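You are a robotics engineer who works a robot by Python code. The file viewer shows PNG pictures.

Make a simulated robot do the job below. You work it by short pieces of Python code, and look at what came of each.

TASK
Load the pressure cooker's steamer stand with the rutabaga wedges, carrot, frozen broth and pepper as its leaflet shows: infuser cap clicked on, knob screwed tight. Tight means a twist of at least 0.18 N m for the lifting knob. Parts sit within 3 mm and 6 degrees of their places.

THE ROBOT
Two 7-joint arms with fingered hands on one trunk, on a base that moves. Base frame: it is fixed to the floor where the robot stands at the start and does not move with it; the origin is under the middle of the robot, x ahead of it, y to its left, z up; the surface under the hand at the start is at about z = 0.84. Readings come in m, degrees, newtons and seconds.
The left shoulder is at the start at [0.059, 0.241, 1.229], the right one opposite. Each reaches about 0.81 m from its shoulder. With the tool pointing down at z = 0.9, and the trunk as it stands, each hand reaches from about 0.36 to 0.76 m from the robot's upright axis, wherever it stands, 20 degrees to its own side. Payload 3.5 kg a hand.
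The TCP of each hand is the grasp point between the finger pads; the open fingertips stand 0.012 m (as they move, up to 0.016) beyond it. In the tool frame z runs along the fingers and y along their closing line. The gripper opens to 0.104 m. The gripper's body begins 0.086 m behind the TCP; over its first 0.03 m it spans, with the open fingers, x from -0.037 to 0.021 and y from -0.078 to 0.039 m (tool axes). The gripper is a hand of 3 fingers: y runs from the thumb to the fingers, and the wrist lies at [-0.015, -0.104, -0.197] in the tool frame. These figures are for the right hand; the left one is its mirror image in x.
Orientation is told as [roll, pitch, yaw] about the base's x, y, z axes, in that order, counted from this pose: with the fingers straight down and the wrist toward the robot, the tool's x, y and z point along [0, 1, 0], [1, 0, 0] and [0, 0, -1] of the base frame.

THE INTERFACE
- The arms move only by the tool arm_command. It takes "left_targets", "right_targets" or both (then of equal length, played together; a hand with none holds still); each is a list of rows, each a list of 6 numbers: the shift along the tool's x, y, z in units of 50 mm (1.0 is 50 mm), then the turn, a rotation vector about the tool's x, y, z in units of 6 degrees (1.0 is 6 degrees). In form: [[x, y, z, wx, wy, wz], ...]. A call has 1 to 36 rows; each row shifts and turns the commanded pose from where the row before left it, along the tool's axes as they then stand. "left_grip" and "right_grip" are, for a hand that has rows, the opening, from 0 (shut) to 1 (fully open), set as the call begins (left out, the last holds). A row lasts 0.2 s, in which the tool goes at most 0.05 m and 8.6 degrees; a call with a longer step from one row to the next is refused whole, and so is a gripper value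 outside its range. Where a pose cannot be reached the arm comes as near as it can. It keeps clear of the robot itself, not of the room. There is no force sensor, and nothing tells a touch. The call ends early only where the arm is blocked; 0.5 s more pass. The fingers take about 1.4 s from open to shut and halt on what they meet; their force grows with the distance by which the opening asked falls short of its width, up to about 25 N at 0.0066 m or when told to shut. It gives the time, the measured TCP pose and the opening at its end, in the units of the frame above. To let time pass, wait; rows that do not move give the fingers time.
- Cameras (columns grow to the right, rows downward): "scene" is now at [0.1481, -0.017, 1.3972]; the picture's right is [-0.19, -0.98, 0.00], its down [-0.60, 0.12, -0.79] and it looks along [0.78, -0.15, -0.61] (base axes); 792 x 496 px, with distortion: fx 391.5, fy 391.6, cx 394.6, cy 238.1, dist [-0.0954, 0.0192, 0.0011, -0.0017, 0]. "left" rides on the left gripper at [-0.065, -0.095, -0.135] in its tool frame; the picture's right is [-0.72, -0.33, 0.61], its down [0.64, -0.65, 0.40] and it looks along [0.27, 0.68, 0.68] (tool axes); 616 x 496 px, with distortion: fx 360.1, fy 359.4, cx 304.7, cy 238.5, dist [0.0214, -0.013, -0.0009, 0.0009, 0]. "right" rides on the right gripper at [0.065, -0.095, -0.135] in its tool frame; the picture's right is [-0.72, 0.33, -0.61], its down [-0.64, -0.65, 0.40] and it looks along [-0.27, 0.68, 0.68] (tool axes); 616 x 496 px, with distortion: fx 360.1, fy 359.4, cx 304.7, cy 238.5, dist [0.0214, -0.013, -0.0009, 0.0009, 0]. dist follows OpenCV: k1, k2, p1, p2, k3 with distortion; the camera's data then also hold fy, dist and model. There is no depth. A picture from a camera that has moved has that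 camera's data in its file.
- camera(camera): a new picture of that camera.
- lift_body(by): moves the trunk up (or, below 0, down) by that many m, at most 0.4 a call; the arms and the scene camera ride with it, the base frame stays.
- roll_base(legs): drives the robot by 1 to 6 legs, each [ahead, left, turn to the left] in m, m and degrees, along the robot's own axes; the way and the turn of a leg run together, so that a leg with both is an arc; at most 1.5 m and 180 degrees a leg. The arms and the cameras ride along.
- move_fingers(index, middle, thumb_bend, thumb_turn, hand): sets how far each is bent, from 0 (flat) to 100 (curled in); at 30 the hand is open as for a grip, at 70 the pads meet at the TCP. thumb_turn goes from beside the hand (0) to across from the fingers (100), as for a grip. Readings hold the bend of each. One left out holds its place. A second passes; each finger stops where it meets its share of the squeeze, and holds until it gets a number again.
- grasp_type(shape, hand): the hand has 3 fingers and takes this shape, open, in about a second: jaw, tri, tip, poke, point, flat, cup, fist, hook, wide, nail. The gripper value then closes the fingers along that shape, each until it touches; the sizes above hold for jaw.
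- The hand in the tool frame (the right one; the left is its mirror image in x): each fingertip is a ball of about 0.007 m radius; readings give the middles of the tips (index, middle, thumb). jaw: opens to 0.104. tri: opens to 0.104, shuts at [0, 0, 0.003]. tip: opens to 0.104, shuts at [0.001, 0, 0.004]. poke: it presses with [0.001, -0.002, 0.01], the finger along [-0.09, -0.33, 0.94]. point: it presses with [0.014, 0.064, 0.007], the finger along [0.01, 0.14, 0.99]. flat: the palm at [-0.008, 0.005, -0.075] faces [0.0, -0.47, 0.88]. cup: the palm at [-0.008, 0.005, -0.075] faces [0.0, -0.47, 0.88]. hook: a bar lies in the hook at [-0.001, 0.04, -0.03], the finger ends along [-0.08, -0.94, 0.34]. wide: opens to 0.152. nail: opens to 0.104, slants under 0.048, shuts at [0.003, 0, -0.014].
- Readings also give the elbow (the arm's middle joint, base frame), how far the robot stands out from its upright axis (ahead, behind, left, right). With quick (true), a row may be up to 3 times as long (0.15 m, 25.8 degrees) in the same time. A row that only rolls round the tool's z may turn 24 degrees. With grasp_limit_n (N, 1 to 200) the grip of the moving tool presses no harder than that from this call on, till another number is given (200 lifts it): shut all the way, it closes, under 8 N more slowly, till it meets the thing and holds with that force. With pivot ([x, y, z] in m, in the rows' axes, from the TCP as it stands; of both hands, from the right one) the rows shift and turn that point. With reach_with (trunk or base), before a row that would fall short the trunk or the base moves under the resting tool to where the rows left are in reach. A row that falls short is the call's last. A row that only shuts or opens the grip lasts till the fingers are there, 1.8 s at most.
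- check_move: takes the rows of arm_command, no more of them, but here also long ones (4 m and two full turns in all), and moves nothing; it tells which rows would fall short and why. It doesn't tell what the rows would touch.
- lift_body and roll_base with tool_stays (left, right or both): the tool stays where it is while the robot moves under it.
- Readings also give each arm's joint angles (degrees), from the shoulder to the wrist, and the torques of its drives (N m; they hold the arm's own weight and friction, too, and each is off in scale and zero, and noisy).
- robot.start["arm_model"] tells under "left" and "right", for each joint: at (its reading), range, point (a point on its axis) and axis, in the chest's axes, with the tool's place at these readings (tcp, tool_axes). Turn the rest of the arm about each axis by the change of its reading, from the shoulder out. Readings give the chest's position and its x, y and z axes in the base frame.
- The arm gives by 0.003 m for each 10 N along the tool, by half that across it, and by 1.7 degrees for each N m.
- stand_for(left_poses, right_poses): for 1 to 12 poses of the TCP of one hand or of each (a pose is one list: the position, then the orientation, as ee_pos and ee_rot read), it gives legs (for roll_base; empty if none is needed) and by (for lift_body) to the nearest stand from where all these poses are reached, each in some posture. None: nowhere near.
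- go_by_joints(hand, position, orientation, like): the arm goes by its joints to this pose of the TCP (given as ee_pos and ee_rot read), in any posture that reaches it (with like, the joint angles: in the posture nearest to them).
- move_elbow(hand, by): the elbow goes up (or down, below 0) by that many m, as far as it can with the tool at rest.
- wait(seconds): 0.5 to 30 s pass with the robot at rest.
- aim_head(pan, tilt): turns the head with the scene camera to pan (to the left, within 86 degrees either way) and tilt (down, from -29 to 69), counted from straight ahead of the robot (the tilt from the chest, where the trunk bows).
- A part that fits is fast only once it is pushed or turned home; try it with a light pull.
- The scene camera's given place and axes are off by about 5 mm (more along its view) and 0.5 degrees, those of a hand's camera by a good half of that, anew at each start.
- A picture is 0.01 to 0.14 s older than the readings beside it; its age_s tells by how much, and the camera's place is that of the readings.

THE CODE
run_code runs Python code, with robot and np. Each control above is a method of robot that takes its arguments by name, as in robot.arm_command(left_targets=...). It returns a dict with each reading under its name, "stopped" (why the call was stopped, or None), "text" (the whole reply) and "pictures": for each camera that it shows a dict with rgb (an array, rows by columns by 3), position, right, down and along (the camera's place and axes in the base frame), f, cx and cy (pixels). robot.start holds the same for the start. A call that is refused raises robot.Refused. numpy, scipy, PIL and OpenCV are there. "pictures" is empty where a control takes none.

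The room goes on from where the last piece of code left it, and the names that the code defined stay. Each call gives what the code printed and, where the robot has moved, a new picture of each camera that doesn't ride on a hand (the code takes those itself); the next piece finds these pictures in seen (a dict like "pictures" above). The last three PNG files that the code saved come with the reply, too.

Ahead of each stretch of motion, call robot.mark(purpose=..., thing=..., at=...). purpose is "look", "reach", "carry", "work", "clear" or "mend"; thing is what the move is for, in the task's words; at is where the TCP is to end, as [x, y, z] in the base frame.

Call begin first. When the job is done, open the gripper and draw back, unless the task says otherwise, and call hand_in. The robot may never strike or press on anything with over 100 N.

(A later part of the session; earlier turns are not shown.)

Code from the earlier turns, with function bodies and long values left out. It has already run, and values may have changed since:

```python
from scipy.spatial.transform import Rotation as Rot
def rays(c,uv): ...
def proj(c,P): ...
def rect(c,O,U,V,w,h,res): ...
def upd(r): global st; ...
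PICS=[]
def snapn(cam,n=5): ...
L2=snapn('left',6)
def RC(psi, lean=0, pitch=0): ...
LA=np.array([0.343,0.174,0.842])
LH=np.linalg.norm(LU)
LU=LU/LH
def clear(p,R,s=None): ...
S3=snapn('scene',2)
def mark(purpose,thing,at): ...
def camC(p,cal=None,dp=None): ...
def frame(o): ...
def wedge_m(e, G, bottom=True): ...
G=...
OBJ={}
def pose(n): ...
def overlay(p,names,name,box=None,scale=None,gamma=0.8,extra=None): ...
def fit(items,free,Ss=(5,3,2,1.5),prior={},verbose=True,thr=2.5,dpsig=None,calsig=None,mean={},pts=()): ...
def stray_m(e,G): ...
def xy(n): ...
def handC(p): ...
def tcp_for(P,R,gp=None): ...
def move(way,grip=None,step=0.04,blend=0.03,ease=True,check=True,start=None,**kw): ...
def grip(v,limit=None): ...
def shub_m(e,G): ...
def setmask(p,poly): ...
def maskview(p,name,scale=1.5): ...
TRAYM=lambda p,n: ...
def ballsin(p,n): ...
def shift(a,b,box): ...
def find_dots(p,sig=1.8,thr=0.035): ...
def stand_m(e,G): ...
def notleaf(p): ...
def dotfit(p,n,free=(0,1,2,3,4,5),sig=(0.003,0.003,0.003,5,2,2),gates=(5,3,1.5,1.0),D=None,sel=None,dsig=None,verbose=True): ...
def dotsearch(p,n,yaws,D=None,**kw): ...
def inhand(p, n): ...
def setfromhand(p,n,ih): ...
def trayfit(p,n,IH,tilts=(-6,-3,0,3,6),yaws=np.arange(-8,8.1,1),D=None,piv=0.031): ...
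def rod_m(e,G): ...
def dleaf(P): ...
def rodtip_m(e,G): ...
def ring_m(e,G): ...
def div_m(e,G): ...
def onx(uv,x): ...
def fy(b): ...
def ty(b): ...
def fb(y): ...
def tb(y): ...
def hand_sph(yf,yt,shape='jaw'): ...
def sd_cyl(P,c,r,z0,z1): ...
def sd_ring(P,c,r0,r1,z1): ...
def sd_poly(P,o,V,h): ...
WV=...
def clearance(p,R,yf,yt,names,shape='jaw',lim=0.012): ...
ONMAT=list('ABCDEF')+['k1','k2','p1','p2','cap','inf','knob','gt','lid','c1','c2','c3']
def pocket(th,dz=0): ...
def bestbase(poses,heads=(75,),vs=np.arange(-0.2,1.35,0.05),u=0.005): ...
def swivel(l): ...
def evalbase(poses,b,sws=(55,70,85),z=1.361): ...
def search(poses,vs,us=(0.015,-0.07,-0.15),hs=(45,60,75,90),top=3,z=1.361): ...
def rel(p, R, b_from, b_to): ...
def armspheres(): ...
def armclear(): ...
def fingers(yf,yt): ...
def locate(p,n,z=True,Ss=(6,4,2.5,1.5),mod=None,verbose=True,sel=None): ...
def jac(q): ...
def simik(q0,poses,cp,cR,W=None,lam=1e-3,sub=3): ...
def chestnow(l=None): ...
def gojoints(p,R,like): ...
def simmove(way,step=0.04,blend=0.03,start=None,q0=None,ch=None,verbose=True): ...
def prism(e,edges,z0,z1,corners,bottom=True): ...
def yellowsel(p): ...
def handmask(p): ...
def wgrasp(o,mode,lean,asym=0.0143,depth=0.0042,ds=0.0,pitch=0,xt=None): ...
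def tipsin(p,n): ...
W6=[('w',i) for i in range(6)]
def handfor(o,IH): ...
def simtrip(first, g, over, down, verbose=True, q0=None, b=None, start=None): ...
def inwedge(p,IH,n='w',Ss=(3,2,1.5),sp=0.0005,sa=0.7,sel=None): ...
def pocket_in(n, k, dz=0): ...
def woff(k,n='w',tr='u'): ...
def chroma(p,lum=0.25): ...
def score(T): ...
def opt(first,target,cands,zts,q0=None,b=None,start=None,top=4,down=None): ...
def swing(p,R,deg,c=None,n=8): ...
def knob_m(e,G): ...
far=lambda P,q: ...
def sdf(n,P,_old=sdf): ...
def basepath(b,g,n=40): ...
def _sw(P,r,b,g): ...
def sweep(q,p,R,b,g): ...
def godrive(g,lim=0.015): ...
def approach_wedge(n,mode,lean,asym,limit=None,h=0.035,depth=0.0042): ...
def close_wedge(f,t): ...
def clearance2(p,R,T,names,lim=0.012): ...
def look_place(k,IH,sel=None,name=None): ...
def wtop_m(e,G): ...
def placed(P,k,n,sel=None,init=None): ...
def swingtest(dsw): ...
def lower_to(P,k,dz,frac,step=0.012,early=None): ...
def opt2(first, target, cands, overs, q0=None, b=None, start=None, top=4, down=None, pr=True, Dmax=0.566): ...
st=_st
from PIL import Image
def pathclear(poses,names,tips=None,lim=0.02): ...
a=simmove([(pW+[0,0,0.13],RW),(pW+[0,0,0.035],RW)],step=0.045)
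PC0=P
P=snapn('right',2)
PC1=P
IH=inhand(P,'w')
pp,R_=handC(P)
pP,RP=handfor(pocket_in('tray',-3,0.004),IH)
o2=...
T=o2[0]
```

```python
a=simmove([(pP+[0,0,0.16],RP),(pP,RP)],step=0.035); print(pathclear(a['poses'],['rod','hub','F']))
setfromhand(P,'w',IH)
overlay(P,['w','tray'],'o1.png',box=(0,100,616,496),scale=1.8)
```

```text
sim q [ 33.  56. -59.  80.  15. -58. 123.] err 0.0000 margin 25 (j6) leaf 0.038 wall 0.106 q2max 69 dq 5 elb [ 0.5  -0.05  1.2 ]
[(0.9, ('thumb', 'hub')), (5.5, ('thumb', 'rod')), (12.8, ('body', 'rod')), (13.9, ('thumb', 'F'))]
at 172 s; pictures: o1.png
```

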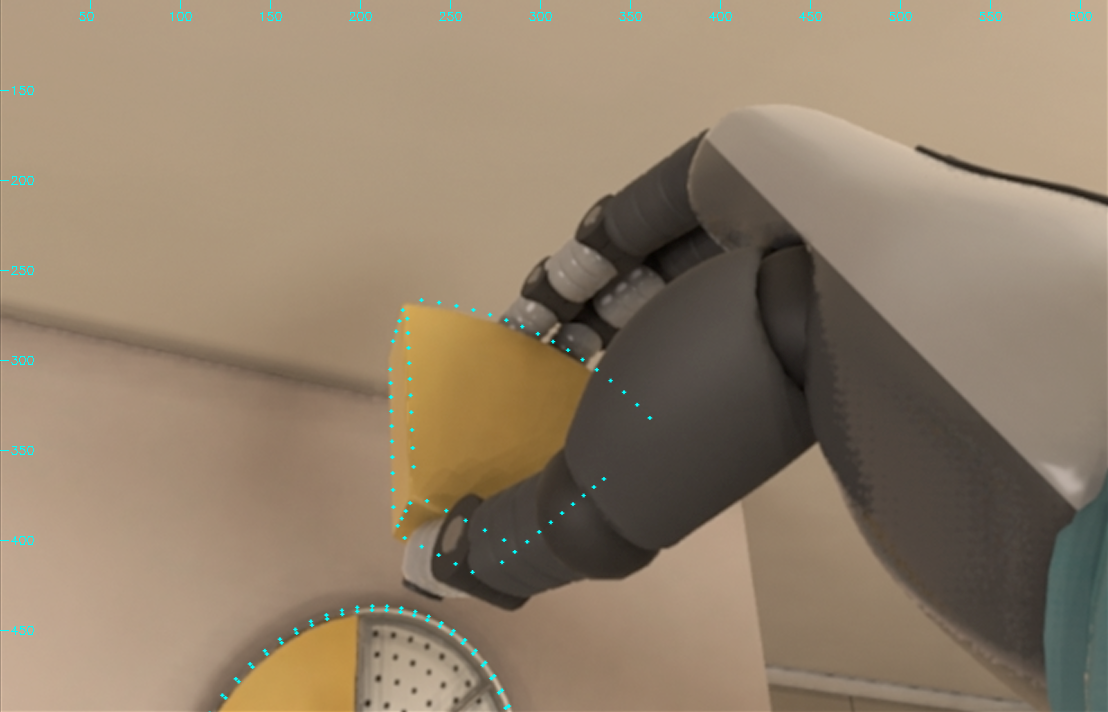

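```python
pP,RP=handfor(pocket_in('tray',-3,0.0058),IH)
ex=RP[:,1]*[1,1,0]
move([(pP+[0,0,0.16]+0.004*ex,RP),(pP+[0,0,0.04]+0.001*ex,RP)],step=0.035)
OBJ['u']=list(OBJ['tray'])
P,e,r=look_place(-3,IH,name='o1.png')
```

```text
rows 9 err mm [ 1.3  2.9 -0.1] (reading [ 1.7  5.2 -0.7] ) deg [ 0.07  0.23 -0.07] gap 0.0495 elbow [ 0.51  -0.059  1.215] q [34.7, 58.7, -55.6, 85.6, 19.1, -62.4, 118.6]
dots 70 u 13 of 28 med 0.11 [655.4  243.05 859.4 ] [129.55  -2.01  -0.83] sd [0.16 0.16 0.73 0.15 0.47 0.83]
w0=709.78(0.32) w1=230.99(0.10) w2=907.24(0.42) w3=-18.16(0.29) w4=-0.41(0.35) w5=-0.06(0.65)
  in-hand change [ 0.2 -1.9  0.4]
  in pocket -3: radial, tangential, height mm [ 0.1  4.2 43.6] deg [1.3 1.2 0. ]
at 174 s; pictures: scene, o1.png
```

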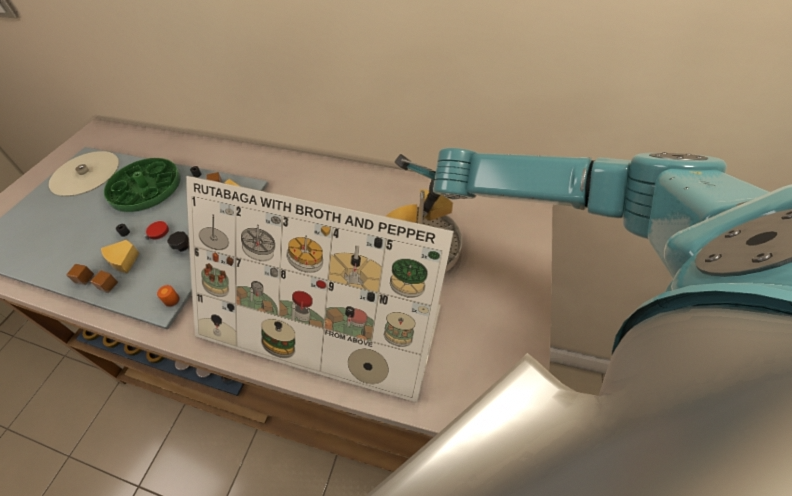

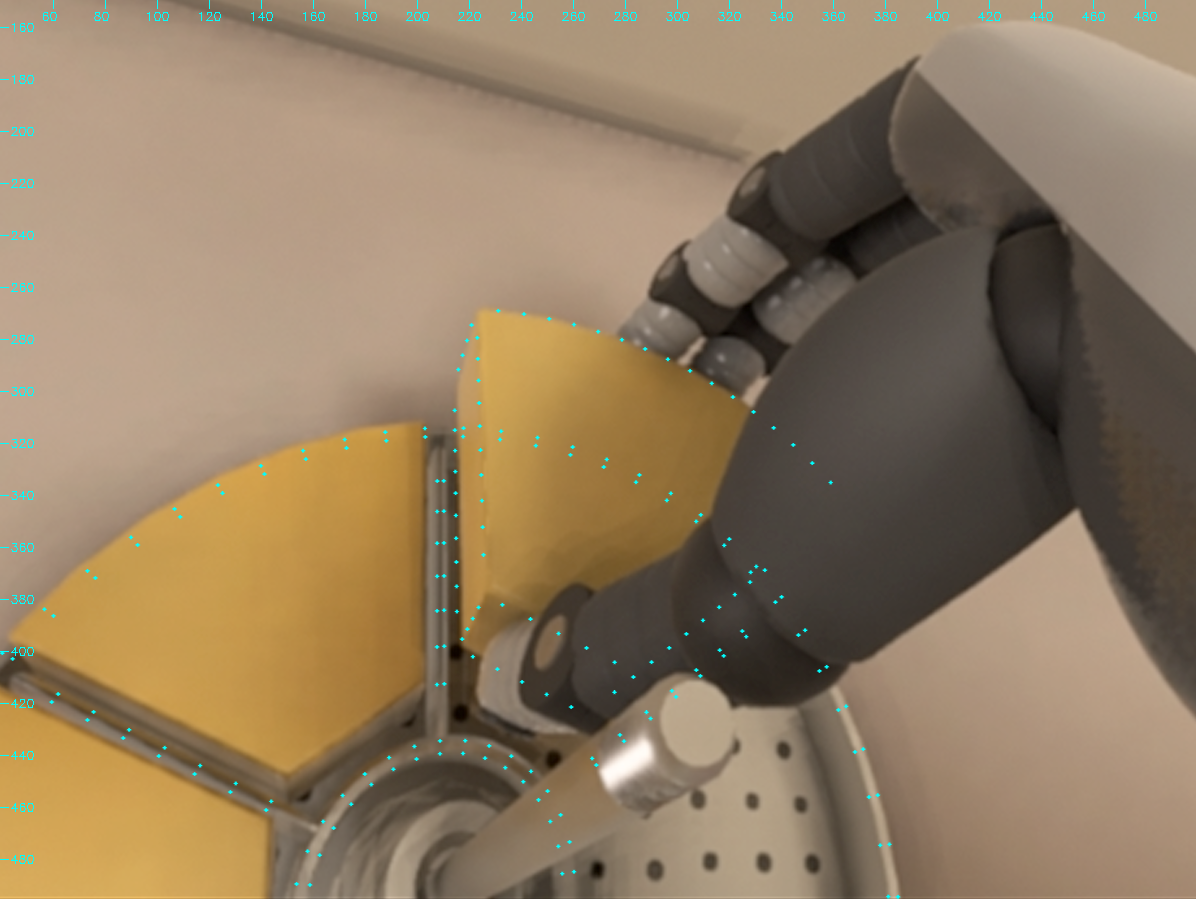

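```python
IH=inhand(P,'w')
lower_to(P,-3,0.020,0.8,early=0.008)
P,e,r=look_place(-3,IH,name='o1.png')
```

```text
shift [ -1.   -3.6 -23.2] [-1.6 -0.8 -0. ]
rows 4 err mm [-2.1 -0.7  0.8] (reading [-0.3  0.5  0.4] ) deg [-0.02 -0.22  0.06] gap 0.0495 elbow [ 0.505 -0.053  1.205] q [33.4, 56.5, -56.4, 82.7, 16.0, -61.7, 119.4]
dots 71 u 12 of 32 med 0.17 [653.93 243.91 858.51] [129.61  -1.95  -1.15] sd [0.17 0.16 0.68 0.16 0.42 0.79]
w0=707.66(0.34) w1=225.58(0.12) w2=884.45(0.42) w3=-17.34(0.25) w4=-2.77(0.29) w5=-0.82(0.60)
  in-hand change [-0.1  0.6  0. ]
  in pocket -3: radial, tangential, height mm [ 1.  -1.3 21.2] deg [-0.9  0.1  0.8]
at 175 s; pictures: scene, o1.png
```

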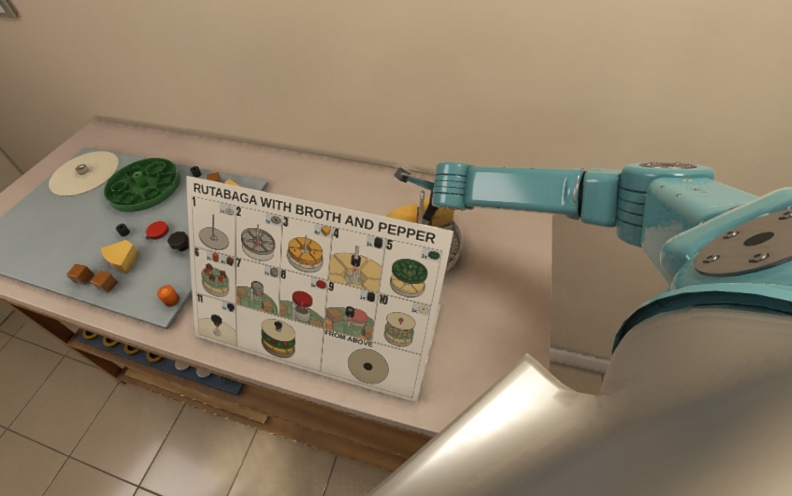

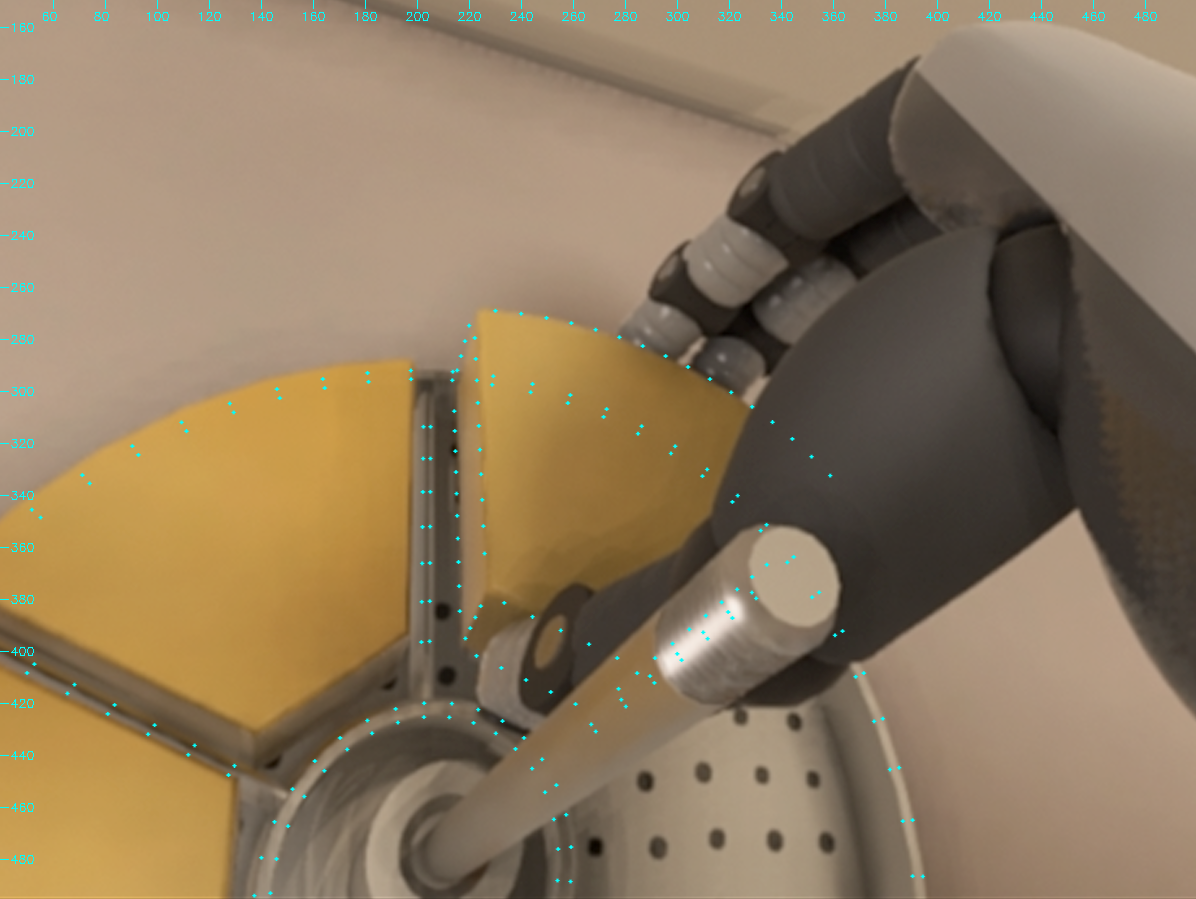

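```python
lower_to(P,-3,0.0055,1.0,step=0.006,early=0.004)
P,e,r=look_place(-3,IH,name='o1.png')
pp,R_=handC(P); _t=OBJ['tray']; OBJ['tray']=list(pose('u')); print(clearance2(pp,R_,st['right_fingertips'],['hub','rod','rim'])); OBJ['tray']=_t
```

```text
shift [ -0.3   0.3 -15.7] [ 0.8 -0.4 -0.8]
rows 5 err mm [0.1 0.5 0.4] (reading [1.  0.9 1.4] ) deg [-0.22 -0.12  0.01] gap 0.0495 elbow [ 0.503 -0.047  1.2  ] q [33.6, 55.4, -58.6, 80.5, 14.0, -60.2, 122.8]
dots 72 u 12 of 30 med 0.14 [653.99 244.19 857.05] [129.14  -2.34  -0.78] sd [0.13 0.12 0.51 0.14 0.39 0.81]
w0=707.39(0.30) w1=227.41(0.12) w2=869.17(0.39) w3=-18.10(0.24) w4=-1.31(0.30) w5=-1.23(0.45)
  in-hand change [0.3 0.1 0.1]
  in pocket -3: radial, tangential, height mm [-0.2  0.8  7.7] deg [ 1.1 -0.1  0.5]
[(1.5, 'thumb', 'hub'), (5.3, 'thumb', 'rod'), (7.6, 'middle', 'rim'), (10.9, 'body', 'rod')]
at 176 s; pictures: scene, o1.png
```

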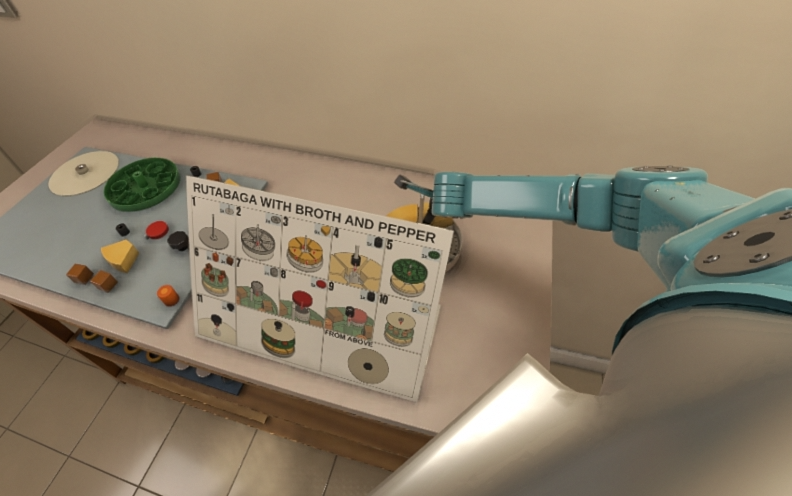

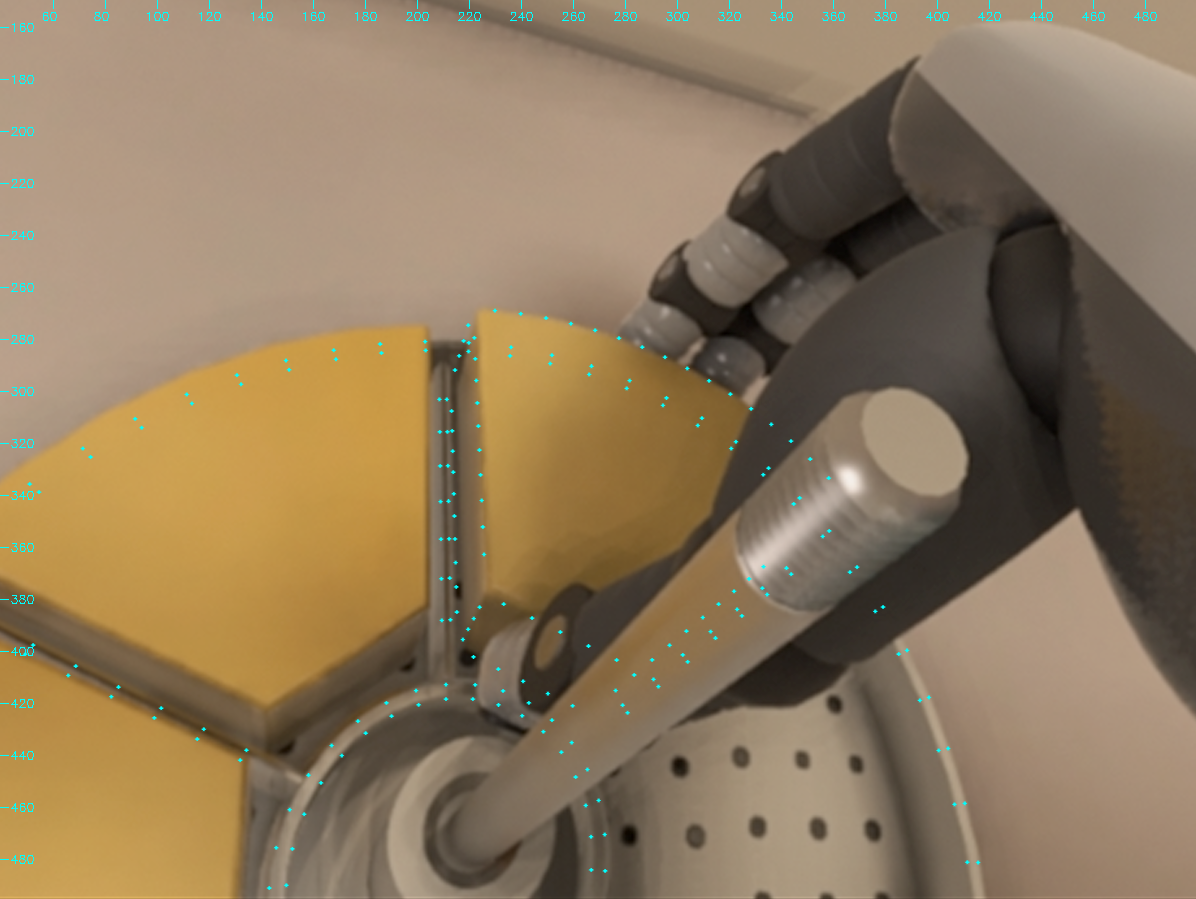

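```python
mark('clear','rutabaga wedge',pp)
upd(robot.move_fingers(index=56,middle=56,thumb_bend=39,hand='right')); print(st['right_fingertips'])
P=snapn('right',2); dotfit(P,'u',sig=(0.002,0.002,0.0012,3,1.5,1.5))
def placed(P,k,n):
    OBJ[n]=list(pocket_in('u',k)); fit([(P,n,wtop_m)],[(n,0),(n,1),(n,3)],Ss=(4,3,2,1.5),verbose=False); return woff(k,n)
placed(P,-3,'C'); placed(P,-2,'F')
overlay(P,[('F',wtop_m),('C',wtop_m),'u',('u',div_m),('u',ring_m)],'o1.png',box=(40,150,500,496),scale=2.6)
```

```text
[[0.0046, 0.0246, 0.005], [-0.0112, 0.0248, 0.0041], [-0.0027, -0.0521, 0.0027]]
dots 73 u 12 of 29 med 0.23 [653.15 243.49 856.57] [129.07  -1.56  -0.44] sd [0.13 0.12 0.5  0.13 0.39 0.79]
  in pocket -3: radial, tangential, height mm [-0.3  0.2  0. ] deg [-0.   0.  -1.1]
  in pocket -2: radial, tangential, height mm [ 0.2 -1.2 -0. ] deg [-0.  -0.   0.4]
at 177 s; pictures: scene, o1.png
```

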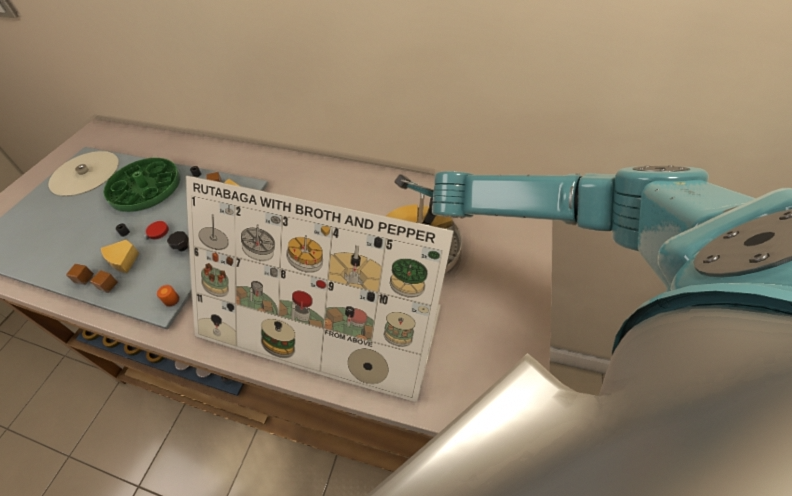

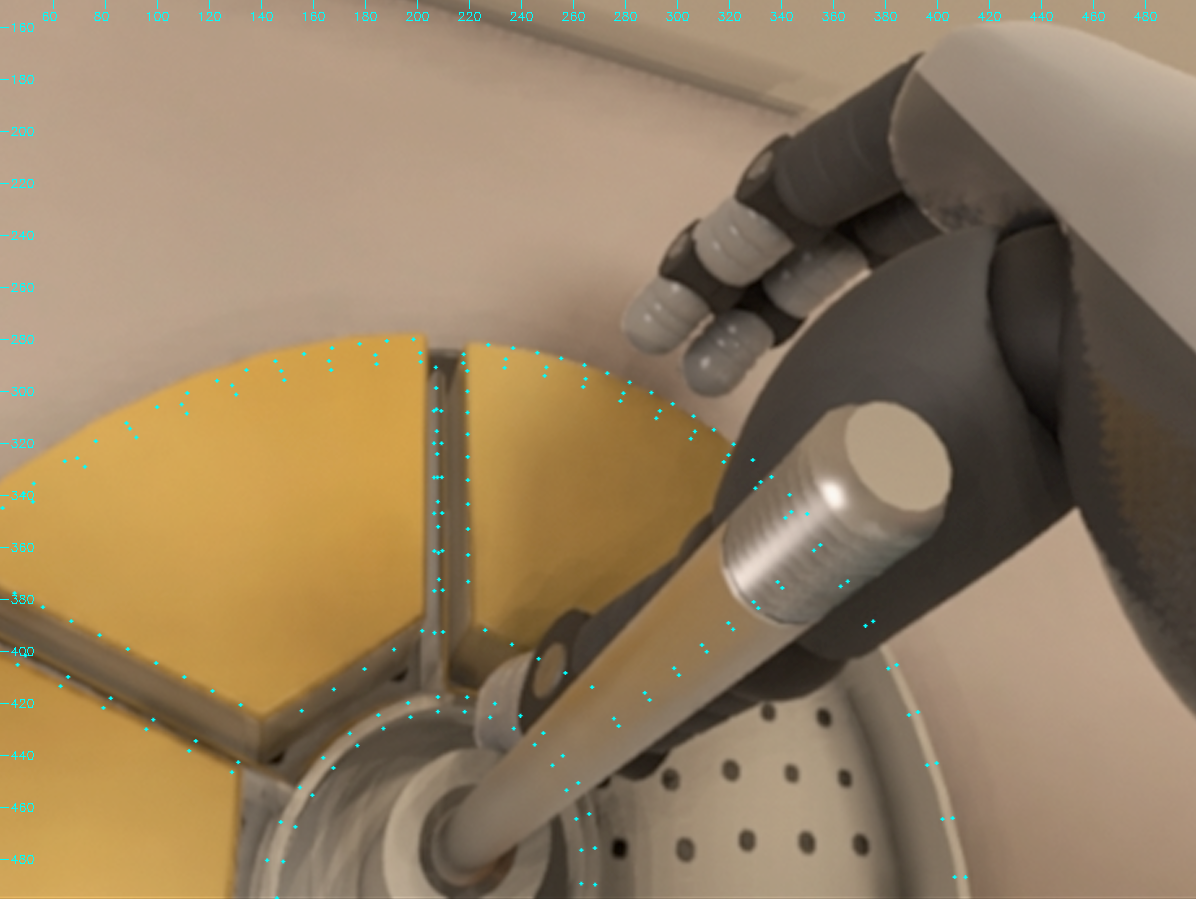

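```python
PC2=P; ONMAT.remove('C')
c=camC(P); t,Rt=frame(pocket_in('u',-2))
def inplane(c,uv,t,Rt,z):
    d=rays(c,np.array(uv,float)); n=Rt[:,2]; s=((t+n*z-c['position'])@n)/(d@n); return ((c['position']+d*s[:,None]-t)@Rt*1000).round(1)
print(inplane(c,[(139.5,424),(202,386),(202.5,278)],t,Rt,0.0286)); print((np.array(WV)*1000).round(1))
OBJ['tray']=[0.6548,0.2442,0.8588,129.3,0,0]
for n,k in (('B',0),('A',-1),('F',-2),('C',-3)): OBJ[n]=list(pocket_in('tray',k))
for k,nb in((-5,['B']),(-4,['C'])):
  for lean in (-10,0,10,20,28):
    for asym in (0.0145,0.005):
        o=pocket_in('tray',k,0.004); p_,R2_,yf,yt=wgrasp(o,'F',lean,asym=asym)
        print(k,lean,asym,clearance(p_,R2_,yf+0.003,yt-0.005,['hub','rod','rim']+nb,lim=0.02),clear(p_,R2_))
```

```text
[[-25.   13.1  28.6]
 [-25.7 -12.4  28.6]
 [ 20.3 -39.   28.6]]
[[-28.  -12.9]
 [ 18.1 -39.3]
 [ 23.6 -26.8]
 [ 26.9 -13.6]
 [ 28.    0. ]
 [ 26.9  13.6]
 [ 23.6  26.8]
 [ 18.1  39.3]
 [-28.   12.9]]
-5 -10 0.0145 [(3.2, 'index', 'hub'), (3.9, 'middle', 'hub'), (4.7, 'index', 'B'), (5.1, 'thumb', 'rim'), (10.2, 'index', 'rod'), (10.2, 'middle', 'rod')] (np.float64(-0.027), np.float64(0.254))
-5 -10 0.005 [(0.8, 'index', 'hub'), (1.6, 'middle', 'hub'), (3.4, 'middle', 'rod'), (5.1, 'thumb', 'rim'), (5.5, 'index', 'B'), (7.3, 'index', 'rod'), (18.9, 'body', 'rod')] (np.float64(-0.027), np.float64(0.247))
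-5 0 0.0145 [(3.0, 'index', 'hub'), (4.5, 'middle', 'hub'), (5.8, 'index', 'B'), (6.2, 'thumb', 'rim'), (9.8, 'index', 'rod'), (11.4, 'middle', 'rod')] (np.float64(-0.005), np.float64(0.249))
-5 0 0.005 [(0.6, 'index', 'hub'), (2.2, 'middle', 'hub'), (4.7, 'index', 'rod'), (6.0, 'index', 'B'), (6.2, 'thumb', 'rim'), (6.7, 'middle', 'rod'), (19.3, 'body', 'rod')] (np.float64(0.001), np.float64(0.242))
-5 10 0.0145 [(2.6, 'index', 'hub'), (4.6, 'middle', 'hub'), (6.1, 'index', 'B'), (6.2, 'thumb', 'rim'), (9.1, 'index', 'rod'), (11.6, 'middle', 'rod')] (np.float64(0.008), np.float64(0.244))
-5 10 0.005 [(0.2, 'index', 'hub'), (2.7, 'index', 'rod'), (2.7, 'middle', 'hub'), (6.1, 'index', 'B'), (6.2, 'thumb', 'rim'), (9.4, 'middle', 'rod'), (19.5, 'body', 'rod')] (np.float64(0.012), np.float64(0.237))
-5 20 0.0145 [(2.3, 'index', 'hub'), (4.4, 'middle', 'hub'), (5.5, 'thumb', 'rim'), (6.3, 'index', 'B'), (8.6, 'index', 'rod'), (11.4, 'middle', 'rod')] (np.float64(0.03), np.float64(0.239))
-5 20 0.005 [(-0.3, 'index', 'hub'), (3.5, 'index', 'rod'), (3.5, 'middle', 'hub'), (5.5, 'thumb', 'rim'), (6.3, 'index', 'B'), (10.5, 'middle', 'rod')] (np.float64(0.032), np.float64(0.232))
-5 28 0.0145 [(2.0, 'index', 'hub'), (4.1, 'middle', 'hub'), (4.9, 'thumb', 'rim'), (6.5, 'index', 'B'), (8.6, 'index', 'rod'), (11.1, 'middle', 'rod')] (np.float64(0.051), np.float64(0.235))
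-5 28 0.005 [(-0.8, 'index', 'hub'), (3.8, 'middle', 'hub'), (4.4, 'index', 'rod'), (4.9, 'thumb', 'rim'), (6.5, 'index', 'B'), (10.8, 'middle', 'rod')] (np.float64(0.052), np.float64(0.228))
-4 -10 0.0145 [(2.8, 'middle', 'C'), (3.2, 'index', 'hub'), (3.9, 'middle', 'hub'), (5.1, 'thumb', 'rim'), (10.2, 'index', 'rod'), (10.2, 'middle', 'rod'), (18.4, 'index', 'C')] (np.float64(0.116), np.float64(0.171))
-4 -10 0.005 [(0.8, 'index', 'hub'), (1.6, 'middle', 'hub'), (2.8, 'middle', 'C'), (3.4, 'middle', 'rod'), (5.1, 'thumb', 'rim'), (7.3, 'index', 'rod'), (18.4, 'index', 'C'), (18.9, 'body', 'rod')] (np.float64(0.112), np.float64(0.173))
-4 0 0.0145 [(2.5, 'middle', 'C'), (3.0, 'index', 'hub'), (4.5, 'middle', 'hub'), (6.2, 'thumb', 'rim'), (9.8, 'index', 'rod'), (11.4, 'middle', 'rod'), (18.5, 'index', 'C')] (np.float64(0.123), np.float64(0.136))
-4 0 0.005 [(0.6, 'index', 'hub'), (2.2, 'middle', 'hub'), (2.8, 'middle', 'C'), (4.7, 'index', 'rod'), (6.2, 'thumb', 'rim'), (6.7, 'middle', 'rod'), (18.6, 'index', 'C'), (19.3, 'body', 'rod')] (np.float64(0.12), np.float64(0.138))
-4 10 0.0145 [(1.6, 'middle', 'C'), (2.6, 'index', 'hub'), (4.6, 'middle', 'hub'), (6.2, 'thumb', 'rim'), (9.1, 'index', 'rod'), (11.6, 'middle', 'rod'), (18.0, 'index', 'C')] (np.float64(0.13), np.float64(0.102))
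-4 10 0.005 [(0.2, 'index', 'hub'), (2.3, 'middle', 'C'), (2.7, 'index', 'rod'), (2.7, 'middle', 'hub'), (6.2, 'thumb', 'rim'), (9.4, 'middle', 'rod'), (18.3, 'index', 'C'), (19.5, 'body', 'rod')] (np.float64(0.126), np.float64(0.104))
-4 20 0.0145 [(-0.2, 'middle', 'C'), (2.3, 'index', 'hub'), (4.4, 'middle', 'hub'), (5.5, 'thumb', 'rim'), (8.6, 'index', 'rod'), (11.4, 'middle', 'rod'), (16.6, 'index', 'C')] (np.float64(0.136), np.float64(0.07))
-4 20 0.005 [(-0.3, 'index', 'hub'), (1.0, 'middle', 'C'), (3.5, 'index', 'rod'), (3.5, 'middle', 'hub'), (5.5, 'thumb', 'rim'), (10.5, 'middle', 'rod'), (17.1, 'index', 'C')] (np.float64(0.133), np.float64(0.072))
-4 28 0.0145 [(-2.2, 'middle', 'C'), (2.0, 'index', 'hub'), (4.1, 'middle', 'hub'), (4.9, 'thumb', 'rim'), (8.6, 'index', 'rod'), (11.1, 'middle', 'rod'), (14.8, 'index', 'C')] (np.float64(0.141), np.float64(0.046))
-4 28 0.005 [(-0.8, 'index', 'hub'), (-0.7, 'middle', 'C'), (3.8, 'middle', 'hub'), (4.4, 'index', 'rod'), (4.9, 'thumb', 'rim'), (10.8, 'middle', 'rod'), (15.7, 'index', 'C')] (np.float64(0.138), np.float64(0.048))
at 177 s; pictures: none, as the robot has not moved
```

```python
print({k:round(v,5) if isinstance(v,float) else v for k,v in G.items()})
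ctr=np.array([0.42,0.384,0.975])
for p in PICS:
    c=camC(p); d=ctr-c['position']; 
    q=proj(c,ctr[None])[0]; h,w=p['rgb'].shape[:2]
    if d@c['along']>0 and 0<q[0]<w and 0<q[1]<h and c['position'][0]<0.42: print(p.get('id'),p['cam'],c['position'].round(2),np.linalg.norm(d).round(2),q.round(0))
```

```text
{'w_L': 0.05592, 'w_wi': 0.01286, 'w_wo': 0.03927, 'w_h': 0.02854, 'w_R': 0.082, 'c_a': 0.02878, 'c_h': 0.02802, 's_R': 0.08994, 's_h': 0.01858, 's_t': 0.00214, 'h_r': 0.01104, 'h_h': 0.03886, 'g_R': 0.08902, 'g_h': 0.0198, 'l_R': 0.08989, 'l_t': 0.00177, 'k_r': 0.01465, 'k_h': 0.0306, 'p_r': 0.01004, 'p_h': 0.02004, 'cap_r': 0.0227, 'cap_h': 0.01138, 'i_r': 0.01808, 'i_h': 0.03167, 'zm': 0.85146, 's_f': np.float64(0.00321), 'd_t': 0.00146, 'd_h': 0.01546, 'h_i': 0.00441, 'h_c': 0.002, 'b_R': 0.08529, 'b_t': 0.01, 'r_r': 0.00381, 'r_h': 0.16927, 'b_c': 0.02051, 'b_h': 0.02061, 'r_t': 0.00281, 'q_R': 0.02504, 'q_t': 0.00228, 'q_h': 0.01276, 'd_a': 0.00225, 'n_r': 0.01923, 'n_z': 0.01652, 'n_h': 0.03303}
0 scene [0.11 0.65 1.5 ] 0.67 [689. 431.]
3 scene [0.11 0.65 1.5 ] 0.67 [689. 431.]
6 scene [0.1  0.6  1.48] 0.63 [536. 162.]
23 scene [0.08 0.04 1.5 ] 0.72 [354. 222.]
25 scene [0.08 0.04 1.5 ] 0.72 [355. 222.]
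30 scene [0.08 0.04 1.5 ] 0.72 [355. 222.]
53 right [0.36 0.76 1.06] 0.4 [589. 361.]
55 right [0.35 0.76 1.03] 0.39 [ 66. 149.]
62 scene [0.13 0.14 1.5 ] 0.65 [314. 277.]
63 scene [0.1 1.2 1.5] 1.02 [692. 182.]
at 177 s; pictures: none, as the robot has not moved
```

```python
print(LA,LU,LH)
def leafimg(p,res=0.0003):
    c=dict(camC(p)); c['rgb']=p['rgb']; return rect(c,LA+LU*LH+np.array([0,0.42,0]),[0,-1,0],-LU,0.42,LH,res)
Sx=snapn('scene',8)
ims=[leafimg(p) for p in (Sx,S3,L2 if L2['cam']!='x' else S3)]
print(L2['cam'],camC(L2)['position'])
Image.fromarray(ims[0]).save('z1.png'); Image.fromarray(ims[1]).save('z2.png'); Image.fromarray(ims[2]).save('z3.png')
```

```text
[0.343 0.174 0.842] [0.4954 0.     0.8686] 0.30276888875840596
left [0.0768 1.0595 1.2475]
at 177 s; pictures: z1.png, z2.png, z3.png
```

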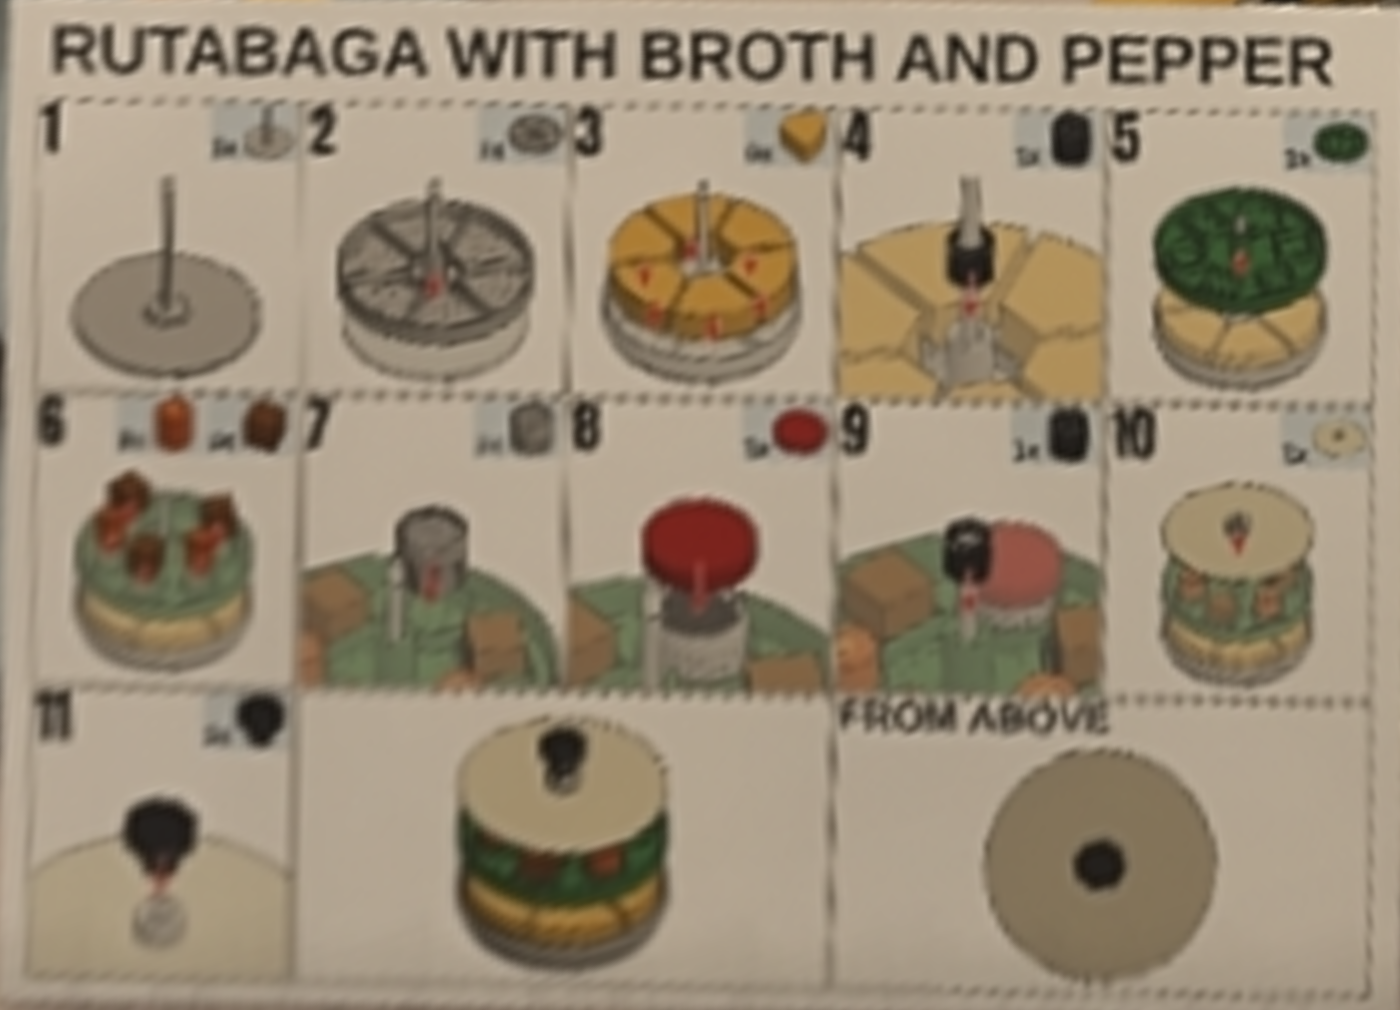

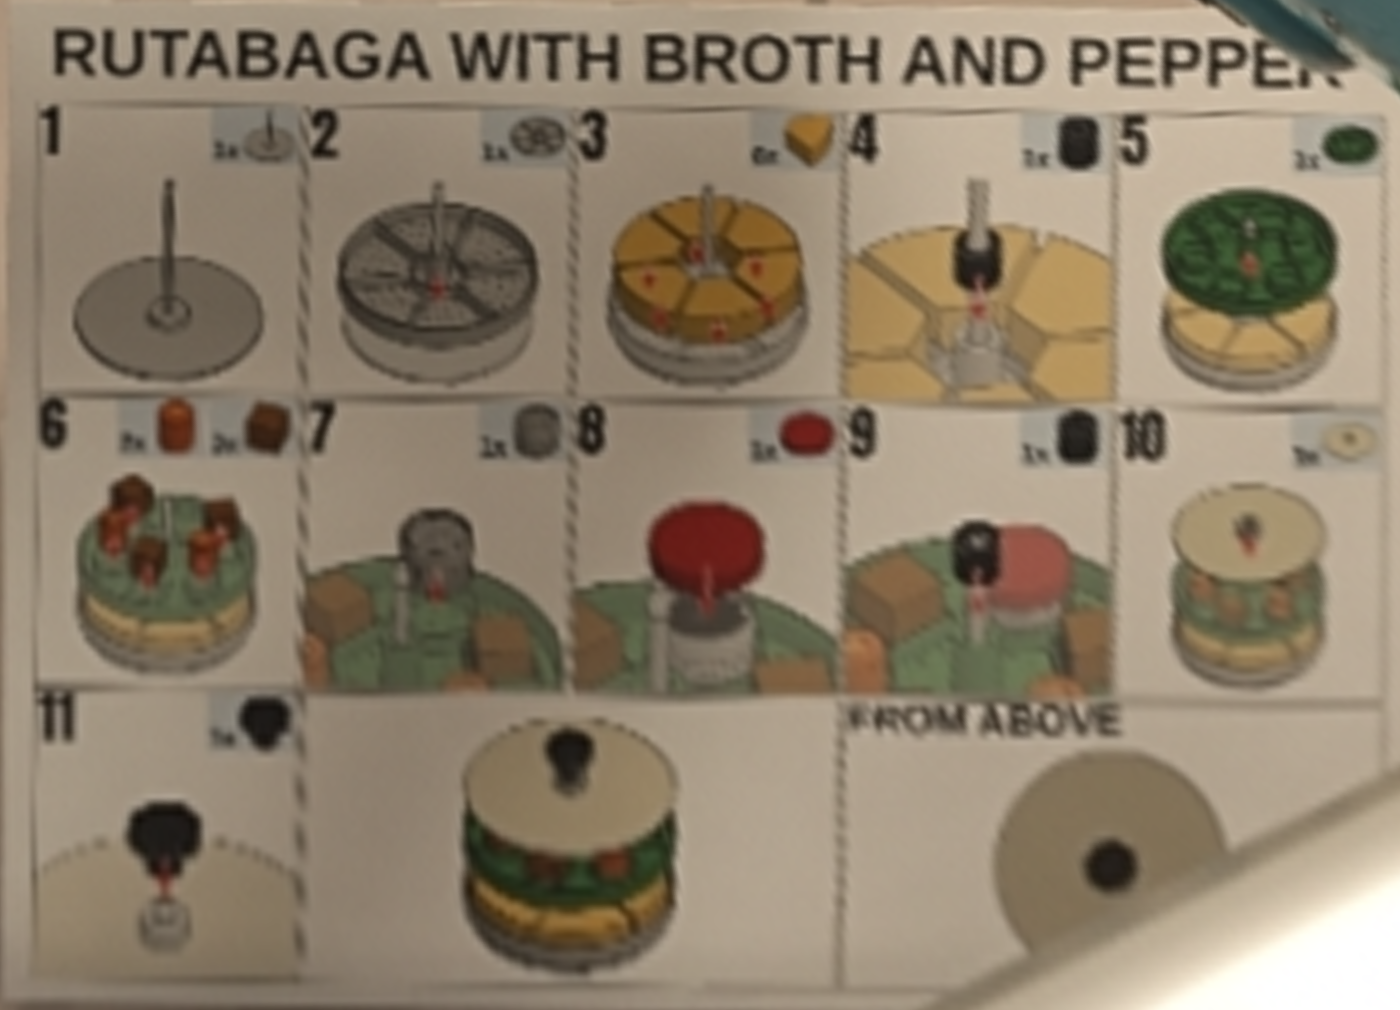

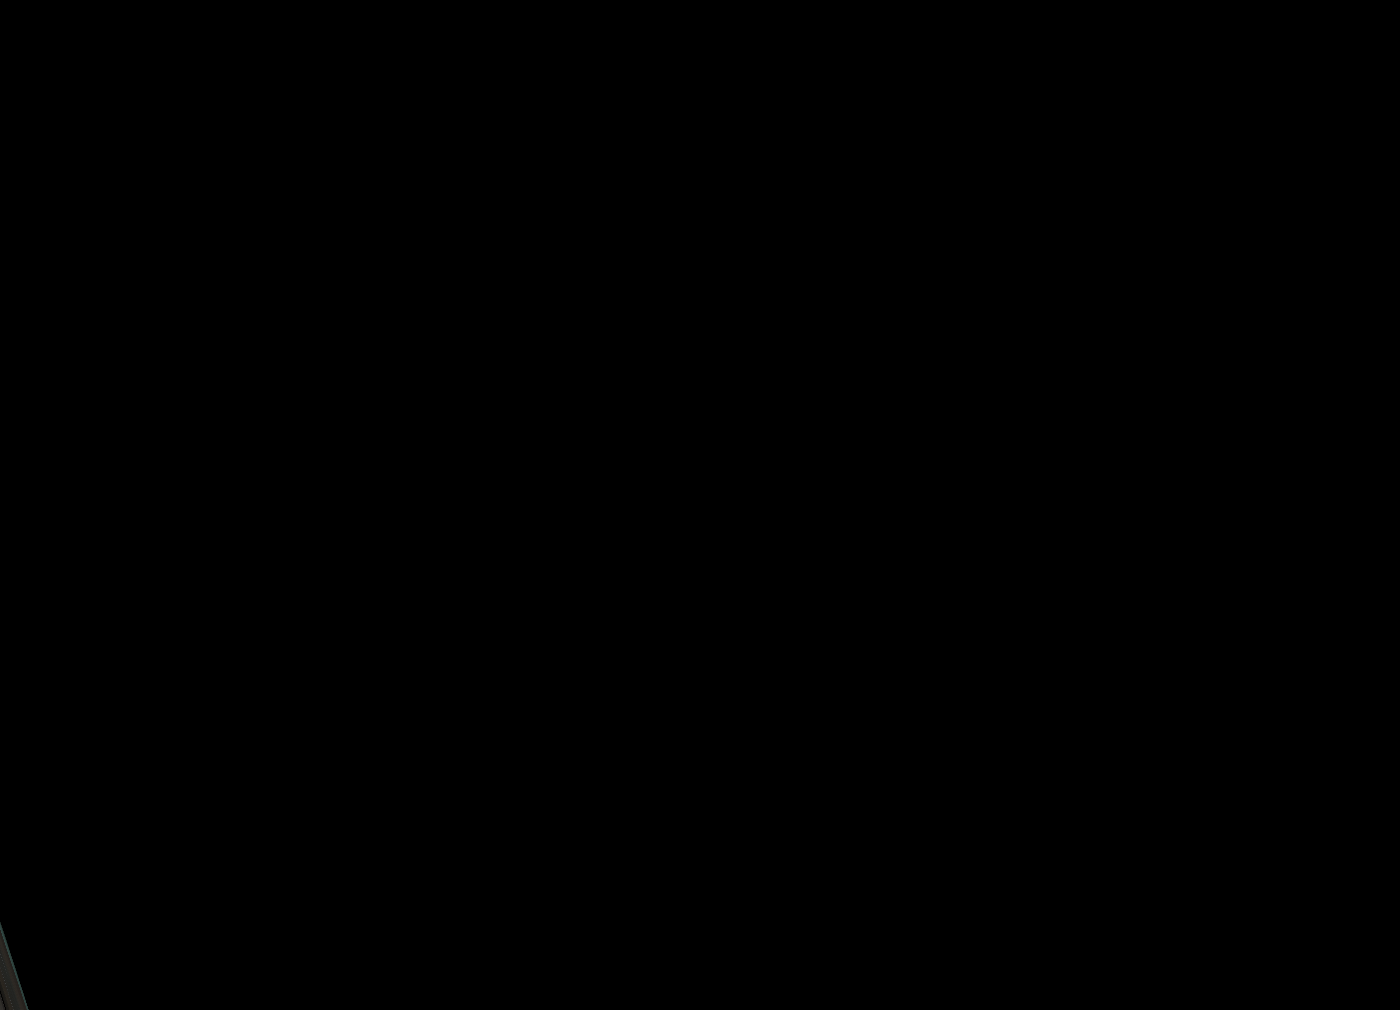

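```python
OBJ['tray']=[0.6540,0.2440,0.8580,129.2,0,0]
for n,k in (('B',0),('A',-1),('F',-2),('C',-3)): OBJ[n]=list(pocket_in('tray',k))
th=np.radians(OBJ['F'][3]); er=np.array([np.cos(th),np.sin(th),0]); OBJ['F'][:3]=list(np.array(OBJ['F'][:3])+0.0024*er)
tips=np.array(st['right_fingertips']); pp,R_=handC(PC2)
def nudgepose(o,lean,pitch,gap,tips,depth=0.004):
    R=RC(o[3],lean,pitch); th=np.radians(o[3]); er=np.array([np.cos(th),np.sin(th),0]); w=tips@R.T; mid=w[:2].mean(0)
    p=np.array(o[:3])+er*(0.0275+0.0068+gap)-mid; p[2]=o[2]+0.0286-depth-w[:2,2].max(); return p,R
for lean in(10,15,22):
  for pitch in(-14,-10,10,14):
    p_,R2_=nudgepose(OBJ['F'],lean,pitch,0.005,tips); print(lean,pitch,(p_+tips@R2_.T)[:,2].round(4),clearance2(p_,R2_,tips,['hub','rod','rim','F','A','C'],lim=0.012))
```

```text
10 -14 [0.8856 0.8838 0.868 ] [(-8.2, 'body', 'rod'), (-2.4, 'thumb', 'hub'), (-1.0, 'thumb', 'rod'), (0.1, 'thumb', 'F'), (4.4, 'middle', 'rim'), (4.6, 'index', 'F'), (4.9, 'thumb', 'C'), (5.2, 'middle', 'F'), (6.0, 'index', 'rim'), (10.5, 'thumb', 'A')]
10 -10 [0.8856 0.8838 0.8733] [(-4.2, 'body', 'rod'), (-2.0, 'thumb', 'hub'), (0.7, 'thumb', 'F'), (3.7, 'thumb', 'rod'), (4.4, 'middle', 'rim'), (4.7, 'index', 'F'), (5.2, 'middle', 'F'), (6.0, 'thumb', 'C'), (6.1, 'index', 'rim'), (10.7, 'thumb', 'A')]
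10 10 [0.8856 0.8837 0.8999] [(4.1, 'middle', 'rim'), (4.6, 'thumb', 'hub'), (4.9, 'middle', 'F'), (5.3, 'thumb', 'F'), (5.4, 'index', 'F'), (6.6, 'index', 'rim'), (11.4, 'thumb', 'rod')]
10 14 [0.8856 0.8837 0.9051] [(4.1, 'middle', 'rim'), (4.8, 'middle', 'F'), (5.6, 'index', 'F'), (6.7, 'index', 'rim'), (7.7, 'thumb', 'hub'), (9.2, 'thumb', 'F')]
15 -14 [0.8856 0.8825 0.8674] [(-1.9, 'thumb', 'hub'), (0.1, 'thumb', 'F'), (0.9, 'body', 'rod'), (2.5, 'thumb', 'C'), (3.1, 'thumb', 'rod'), (3.8, 'middle', 'rim'), (4.4, 'index', 'F'), (5.4, 'middle', 'F'), (6.0, 'index', 'rim'), (10.7, 'thumb', 'A')]
15 -10 [0.8856 0.8825 0.8726] [(-1.5, 'thumb', 'hub'), (0.6, 'thumb', 'F'), (3.3, 'body', 'rod'), (3.6, 'middle', 'rim'), (3.9, 'thumb', 'C'), (4.6, 'index', 'F'), (5.3, 'middle', 'F'), (5.5, 'thumb', 'rod'), (6.1, 'index', 'rim'), (10.8, 'thumb', 'A')]
15 10 [0.8856 0.8824 0.8992] [(3.2, 'middle', 'rim'), (4.5, 'thumb', 'hub'), (4.7, 'middle', 'F'), (4.8, 'thumb', 'F'), (5.6, 'index', 'F'), (6.7, 'index', 'rim'), (11.4, 'thumb', 'rod')]
15 14 [0.8856 0.8824 0.9045] [(3.2, 'middle', 'rim'), (4.6, 'middle', 'F'), (5.8, 'index', 'F'), (6.8, 'index', 'rim'), (7.4, 'thumb', 'hub'), (8.6, 'thumb', 'F')]
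22 -14 [0.8856 0.8807 0.8665] [(-1.2, 'thumb', 'C'), (-0.9, 'thumb', 'hub'), (0.1, 'thumb', 'F'), (3.1, 'middle', 'rim'), (4.1, 'index', 'F'), (5.6, 'middle', 'F'), (5.9, 'index', 'rim'), (6.1, 'thumb', 'rod'), (10.9, 'thumb', 'A')]
22 -10 [0.8856 0.8806 0.8717] [(-0.5, 'thumb', 'hub'), (0.4, 'thumb', 'F'), (0.7, 'thumb', 'C'), (2.9, 'middle', 'rim'), (4.4, 'index', 'F'), (5.4, 'middle', 'F'), (6.0, 'index', 'rim'), (6.5, 'thumb', 'rod'), (11.0, 'thumb', 'A')]
22 10 [0.8856 0.8806 0.8983] [(2.1, 'middle', 'rim'), (4.2, 'thumb', 'F'), (4.4, 'thumb', 'hub'), (4.6, 'middle', 'F'), (5.7, 'index', 'F'), (6.9, 'index', 'rim'), (11.4, 'thumb', 'rod')]
22 14 [0.8856 0.8806 0.9036] [(2.0, 'middle', 'rim'), (4.4, 'middle', 'F'), (6.0, 'index', 'F'), (7.0, 'thumb', 'hub'), (7.1, 'index', 'rim'), (7.8, 'thumb', 'F')]
at 177 s; pictures: none, as the robot has not moved
```

```python
pN,RN=nudgepose(OBJ['F'],12,14,0.005,tips,depth=0.0025)
c0=np.array(OBJ['tray'][:2]); ex=R_[:,1]*[1,1,0]
p1=pp+[0,0,0.020]+0.002*ex
def arcway(p0,R0,p1,R1,c,n=6):
    from scipy.spatial.transform import Slerp
    sl=Slerp([0,1],Rot.from_matrix([R0,R1])); a=[np.arctan2(*(p[:2]-c)[::-1]) for p in(p0,p1)]; r=[np.linalg.norm(p[:2]-c) for p in(p0,p1)]
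    da=(a[1]-a[0]+np.pi)%(2*np.pi)-np.pi
    return [(np.r_[c+(r[0]+(r[1]-r[0])*t)*np.array([np.cos(a[0]+da*t),np.sin(a[0]+da*t)]),p0[2]+(p1[2]-p0[2])*t],sl(t).as_matrix()) for t in np.arange(1,n+1)/n]
way=[(p1,R_)]+arcway(p1+[0,0,0.006]+0.004*ex,R_,pN+[0,0,0.018],RN,c0)
a=simmove(way+[(pN,RN)],step=0.03,blend=0.006,start=(pp,R_)); print(np.abs(a['Q'][:,5]).min()); print(a['Q'].round(0)[::2])
print(pathclear(a['poses'][1:],['rod','hub','F','C','A','rim']))
```

```text
sim q [ 54.  43. -64.  41.  83. -44.   7.] err 0.0000 margin 38 (j4) leaf 0.034 wall 0.108 q2max 59 dq 10 elb [0.51 0.04 1.22]
39.797389352760675
[[ 34.  56. -59.  81.  14. -60. 123.]
 [ 35.  59. -58.  84.  19. -59. 117.]
 [ 39.  59. -60.  80.  26. -52. 103.]
 [ 42.  58. -62.  75.  35. -46.  88.]
 [ 46.  57. -65.  70.  47. -41.  70.]
 [ 50.  54. -66.  63.  60. -40.  50.]
 [ 52.  50. -66.  55.  73. -42.  29.]
 [ 54.  45. -64.  45.  81. -46.  10.]]
[(4.7, ('middle', 'F')), (5.8, ('index', 'F')), (6.9, ('thumb', 'rod')), (7.1, ('thumb', 'hub')), (7.2, ('middle', 'rim')), (10.6, ('index', 'rim')), (12.8, ('body', 'rod')), (13.1, ('thumb', 'C')), (13.4, ('thumb', 'F')), (15.6, ('middle', 'C')), (19.2, ('thumb', 'A'))]
at 177 s; pictures: none, as the robot has not moved
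```

```python
mark('mend','rutabaga wedge',pN)
move(way,step=0.03,blend=0.006,start=(pp,R_))
P=snapn('right',3); OBJ['u']=list(OBJ['tray']); dotfit(P,'u',sig=(0.002,0.002,0.0012,2,1.5,1.5))
for n,k in (('F',-2),('A',-1)): placed(P,k,n)
overlay(P,[('F',wtop_m),('A',wtop_m),'u',('u',div_m),('u',ring_m)],'o1.png',box=(40,150,500,496),scale=2.6)
```

```text
rows 14 err mm [ 2.4  0.5 -1.9] (reading [ 2.   0.7 -1. ] ) deg [ 0.29  0.23 -0.34] gap 0.0617 elbow [0.516 0.038 1.218] q [53.7, 44.5, -61.5, 44.4, 80.2, -46.7, 9.0]
dots 75 u 1 of 24 med 0.01 [654.67 244.46 858.02] [128.99  -0.     0.01] sd [0.87 0.5  1.2  1.75 1.5  1.5 ]
  in pocket -2: radial, tangential, height mm [1.9 0.8 0. ] deg [-0.   0.  -0.3]
  in pocket -1: radial, tangential, height mm [ 0.2  0.6 -0. ] deg [-0.   0.  -0.1]
at 181 s; pictures: scene, o1.png
```

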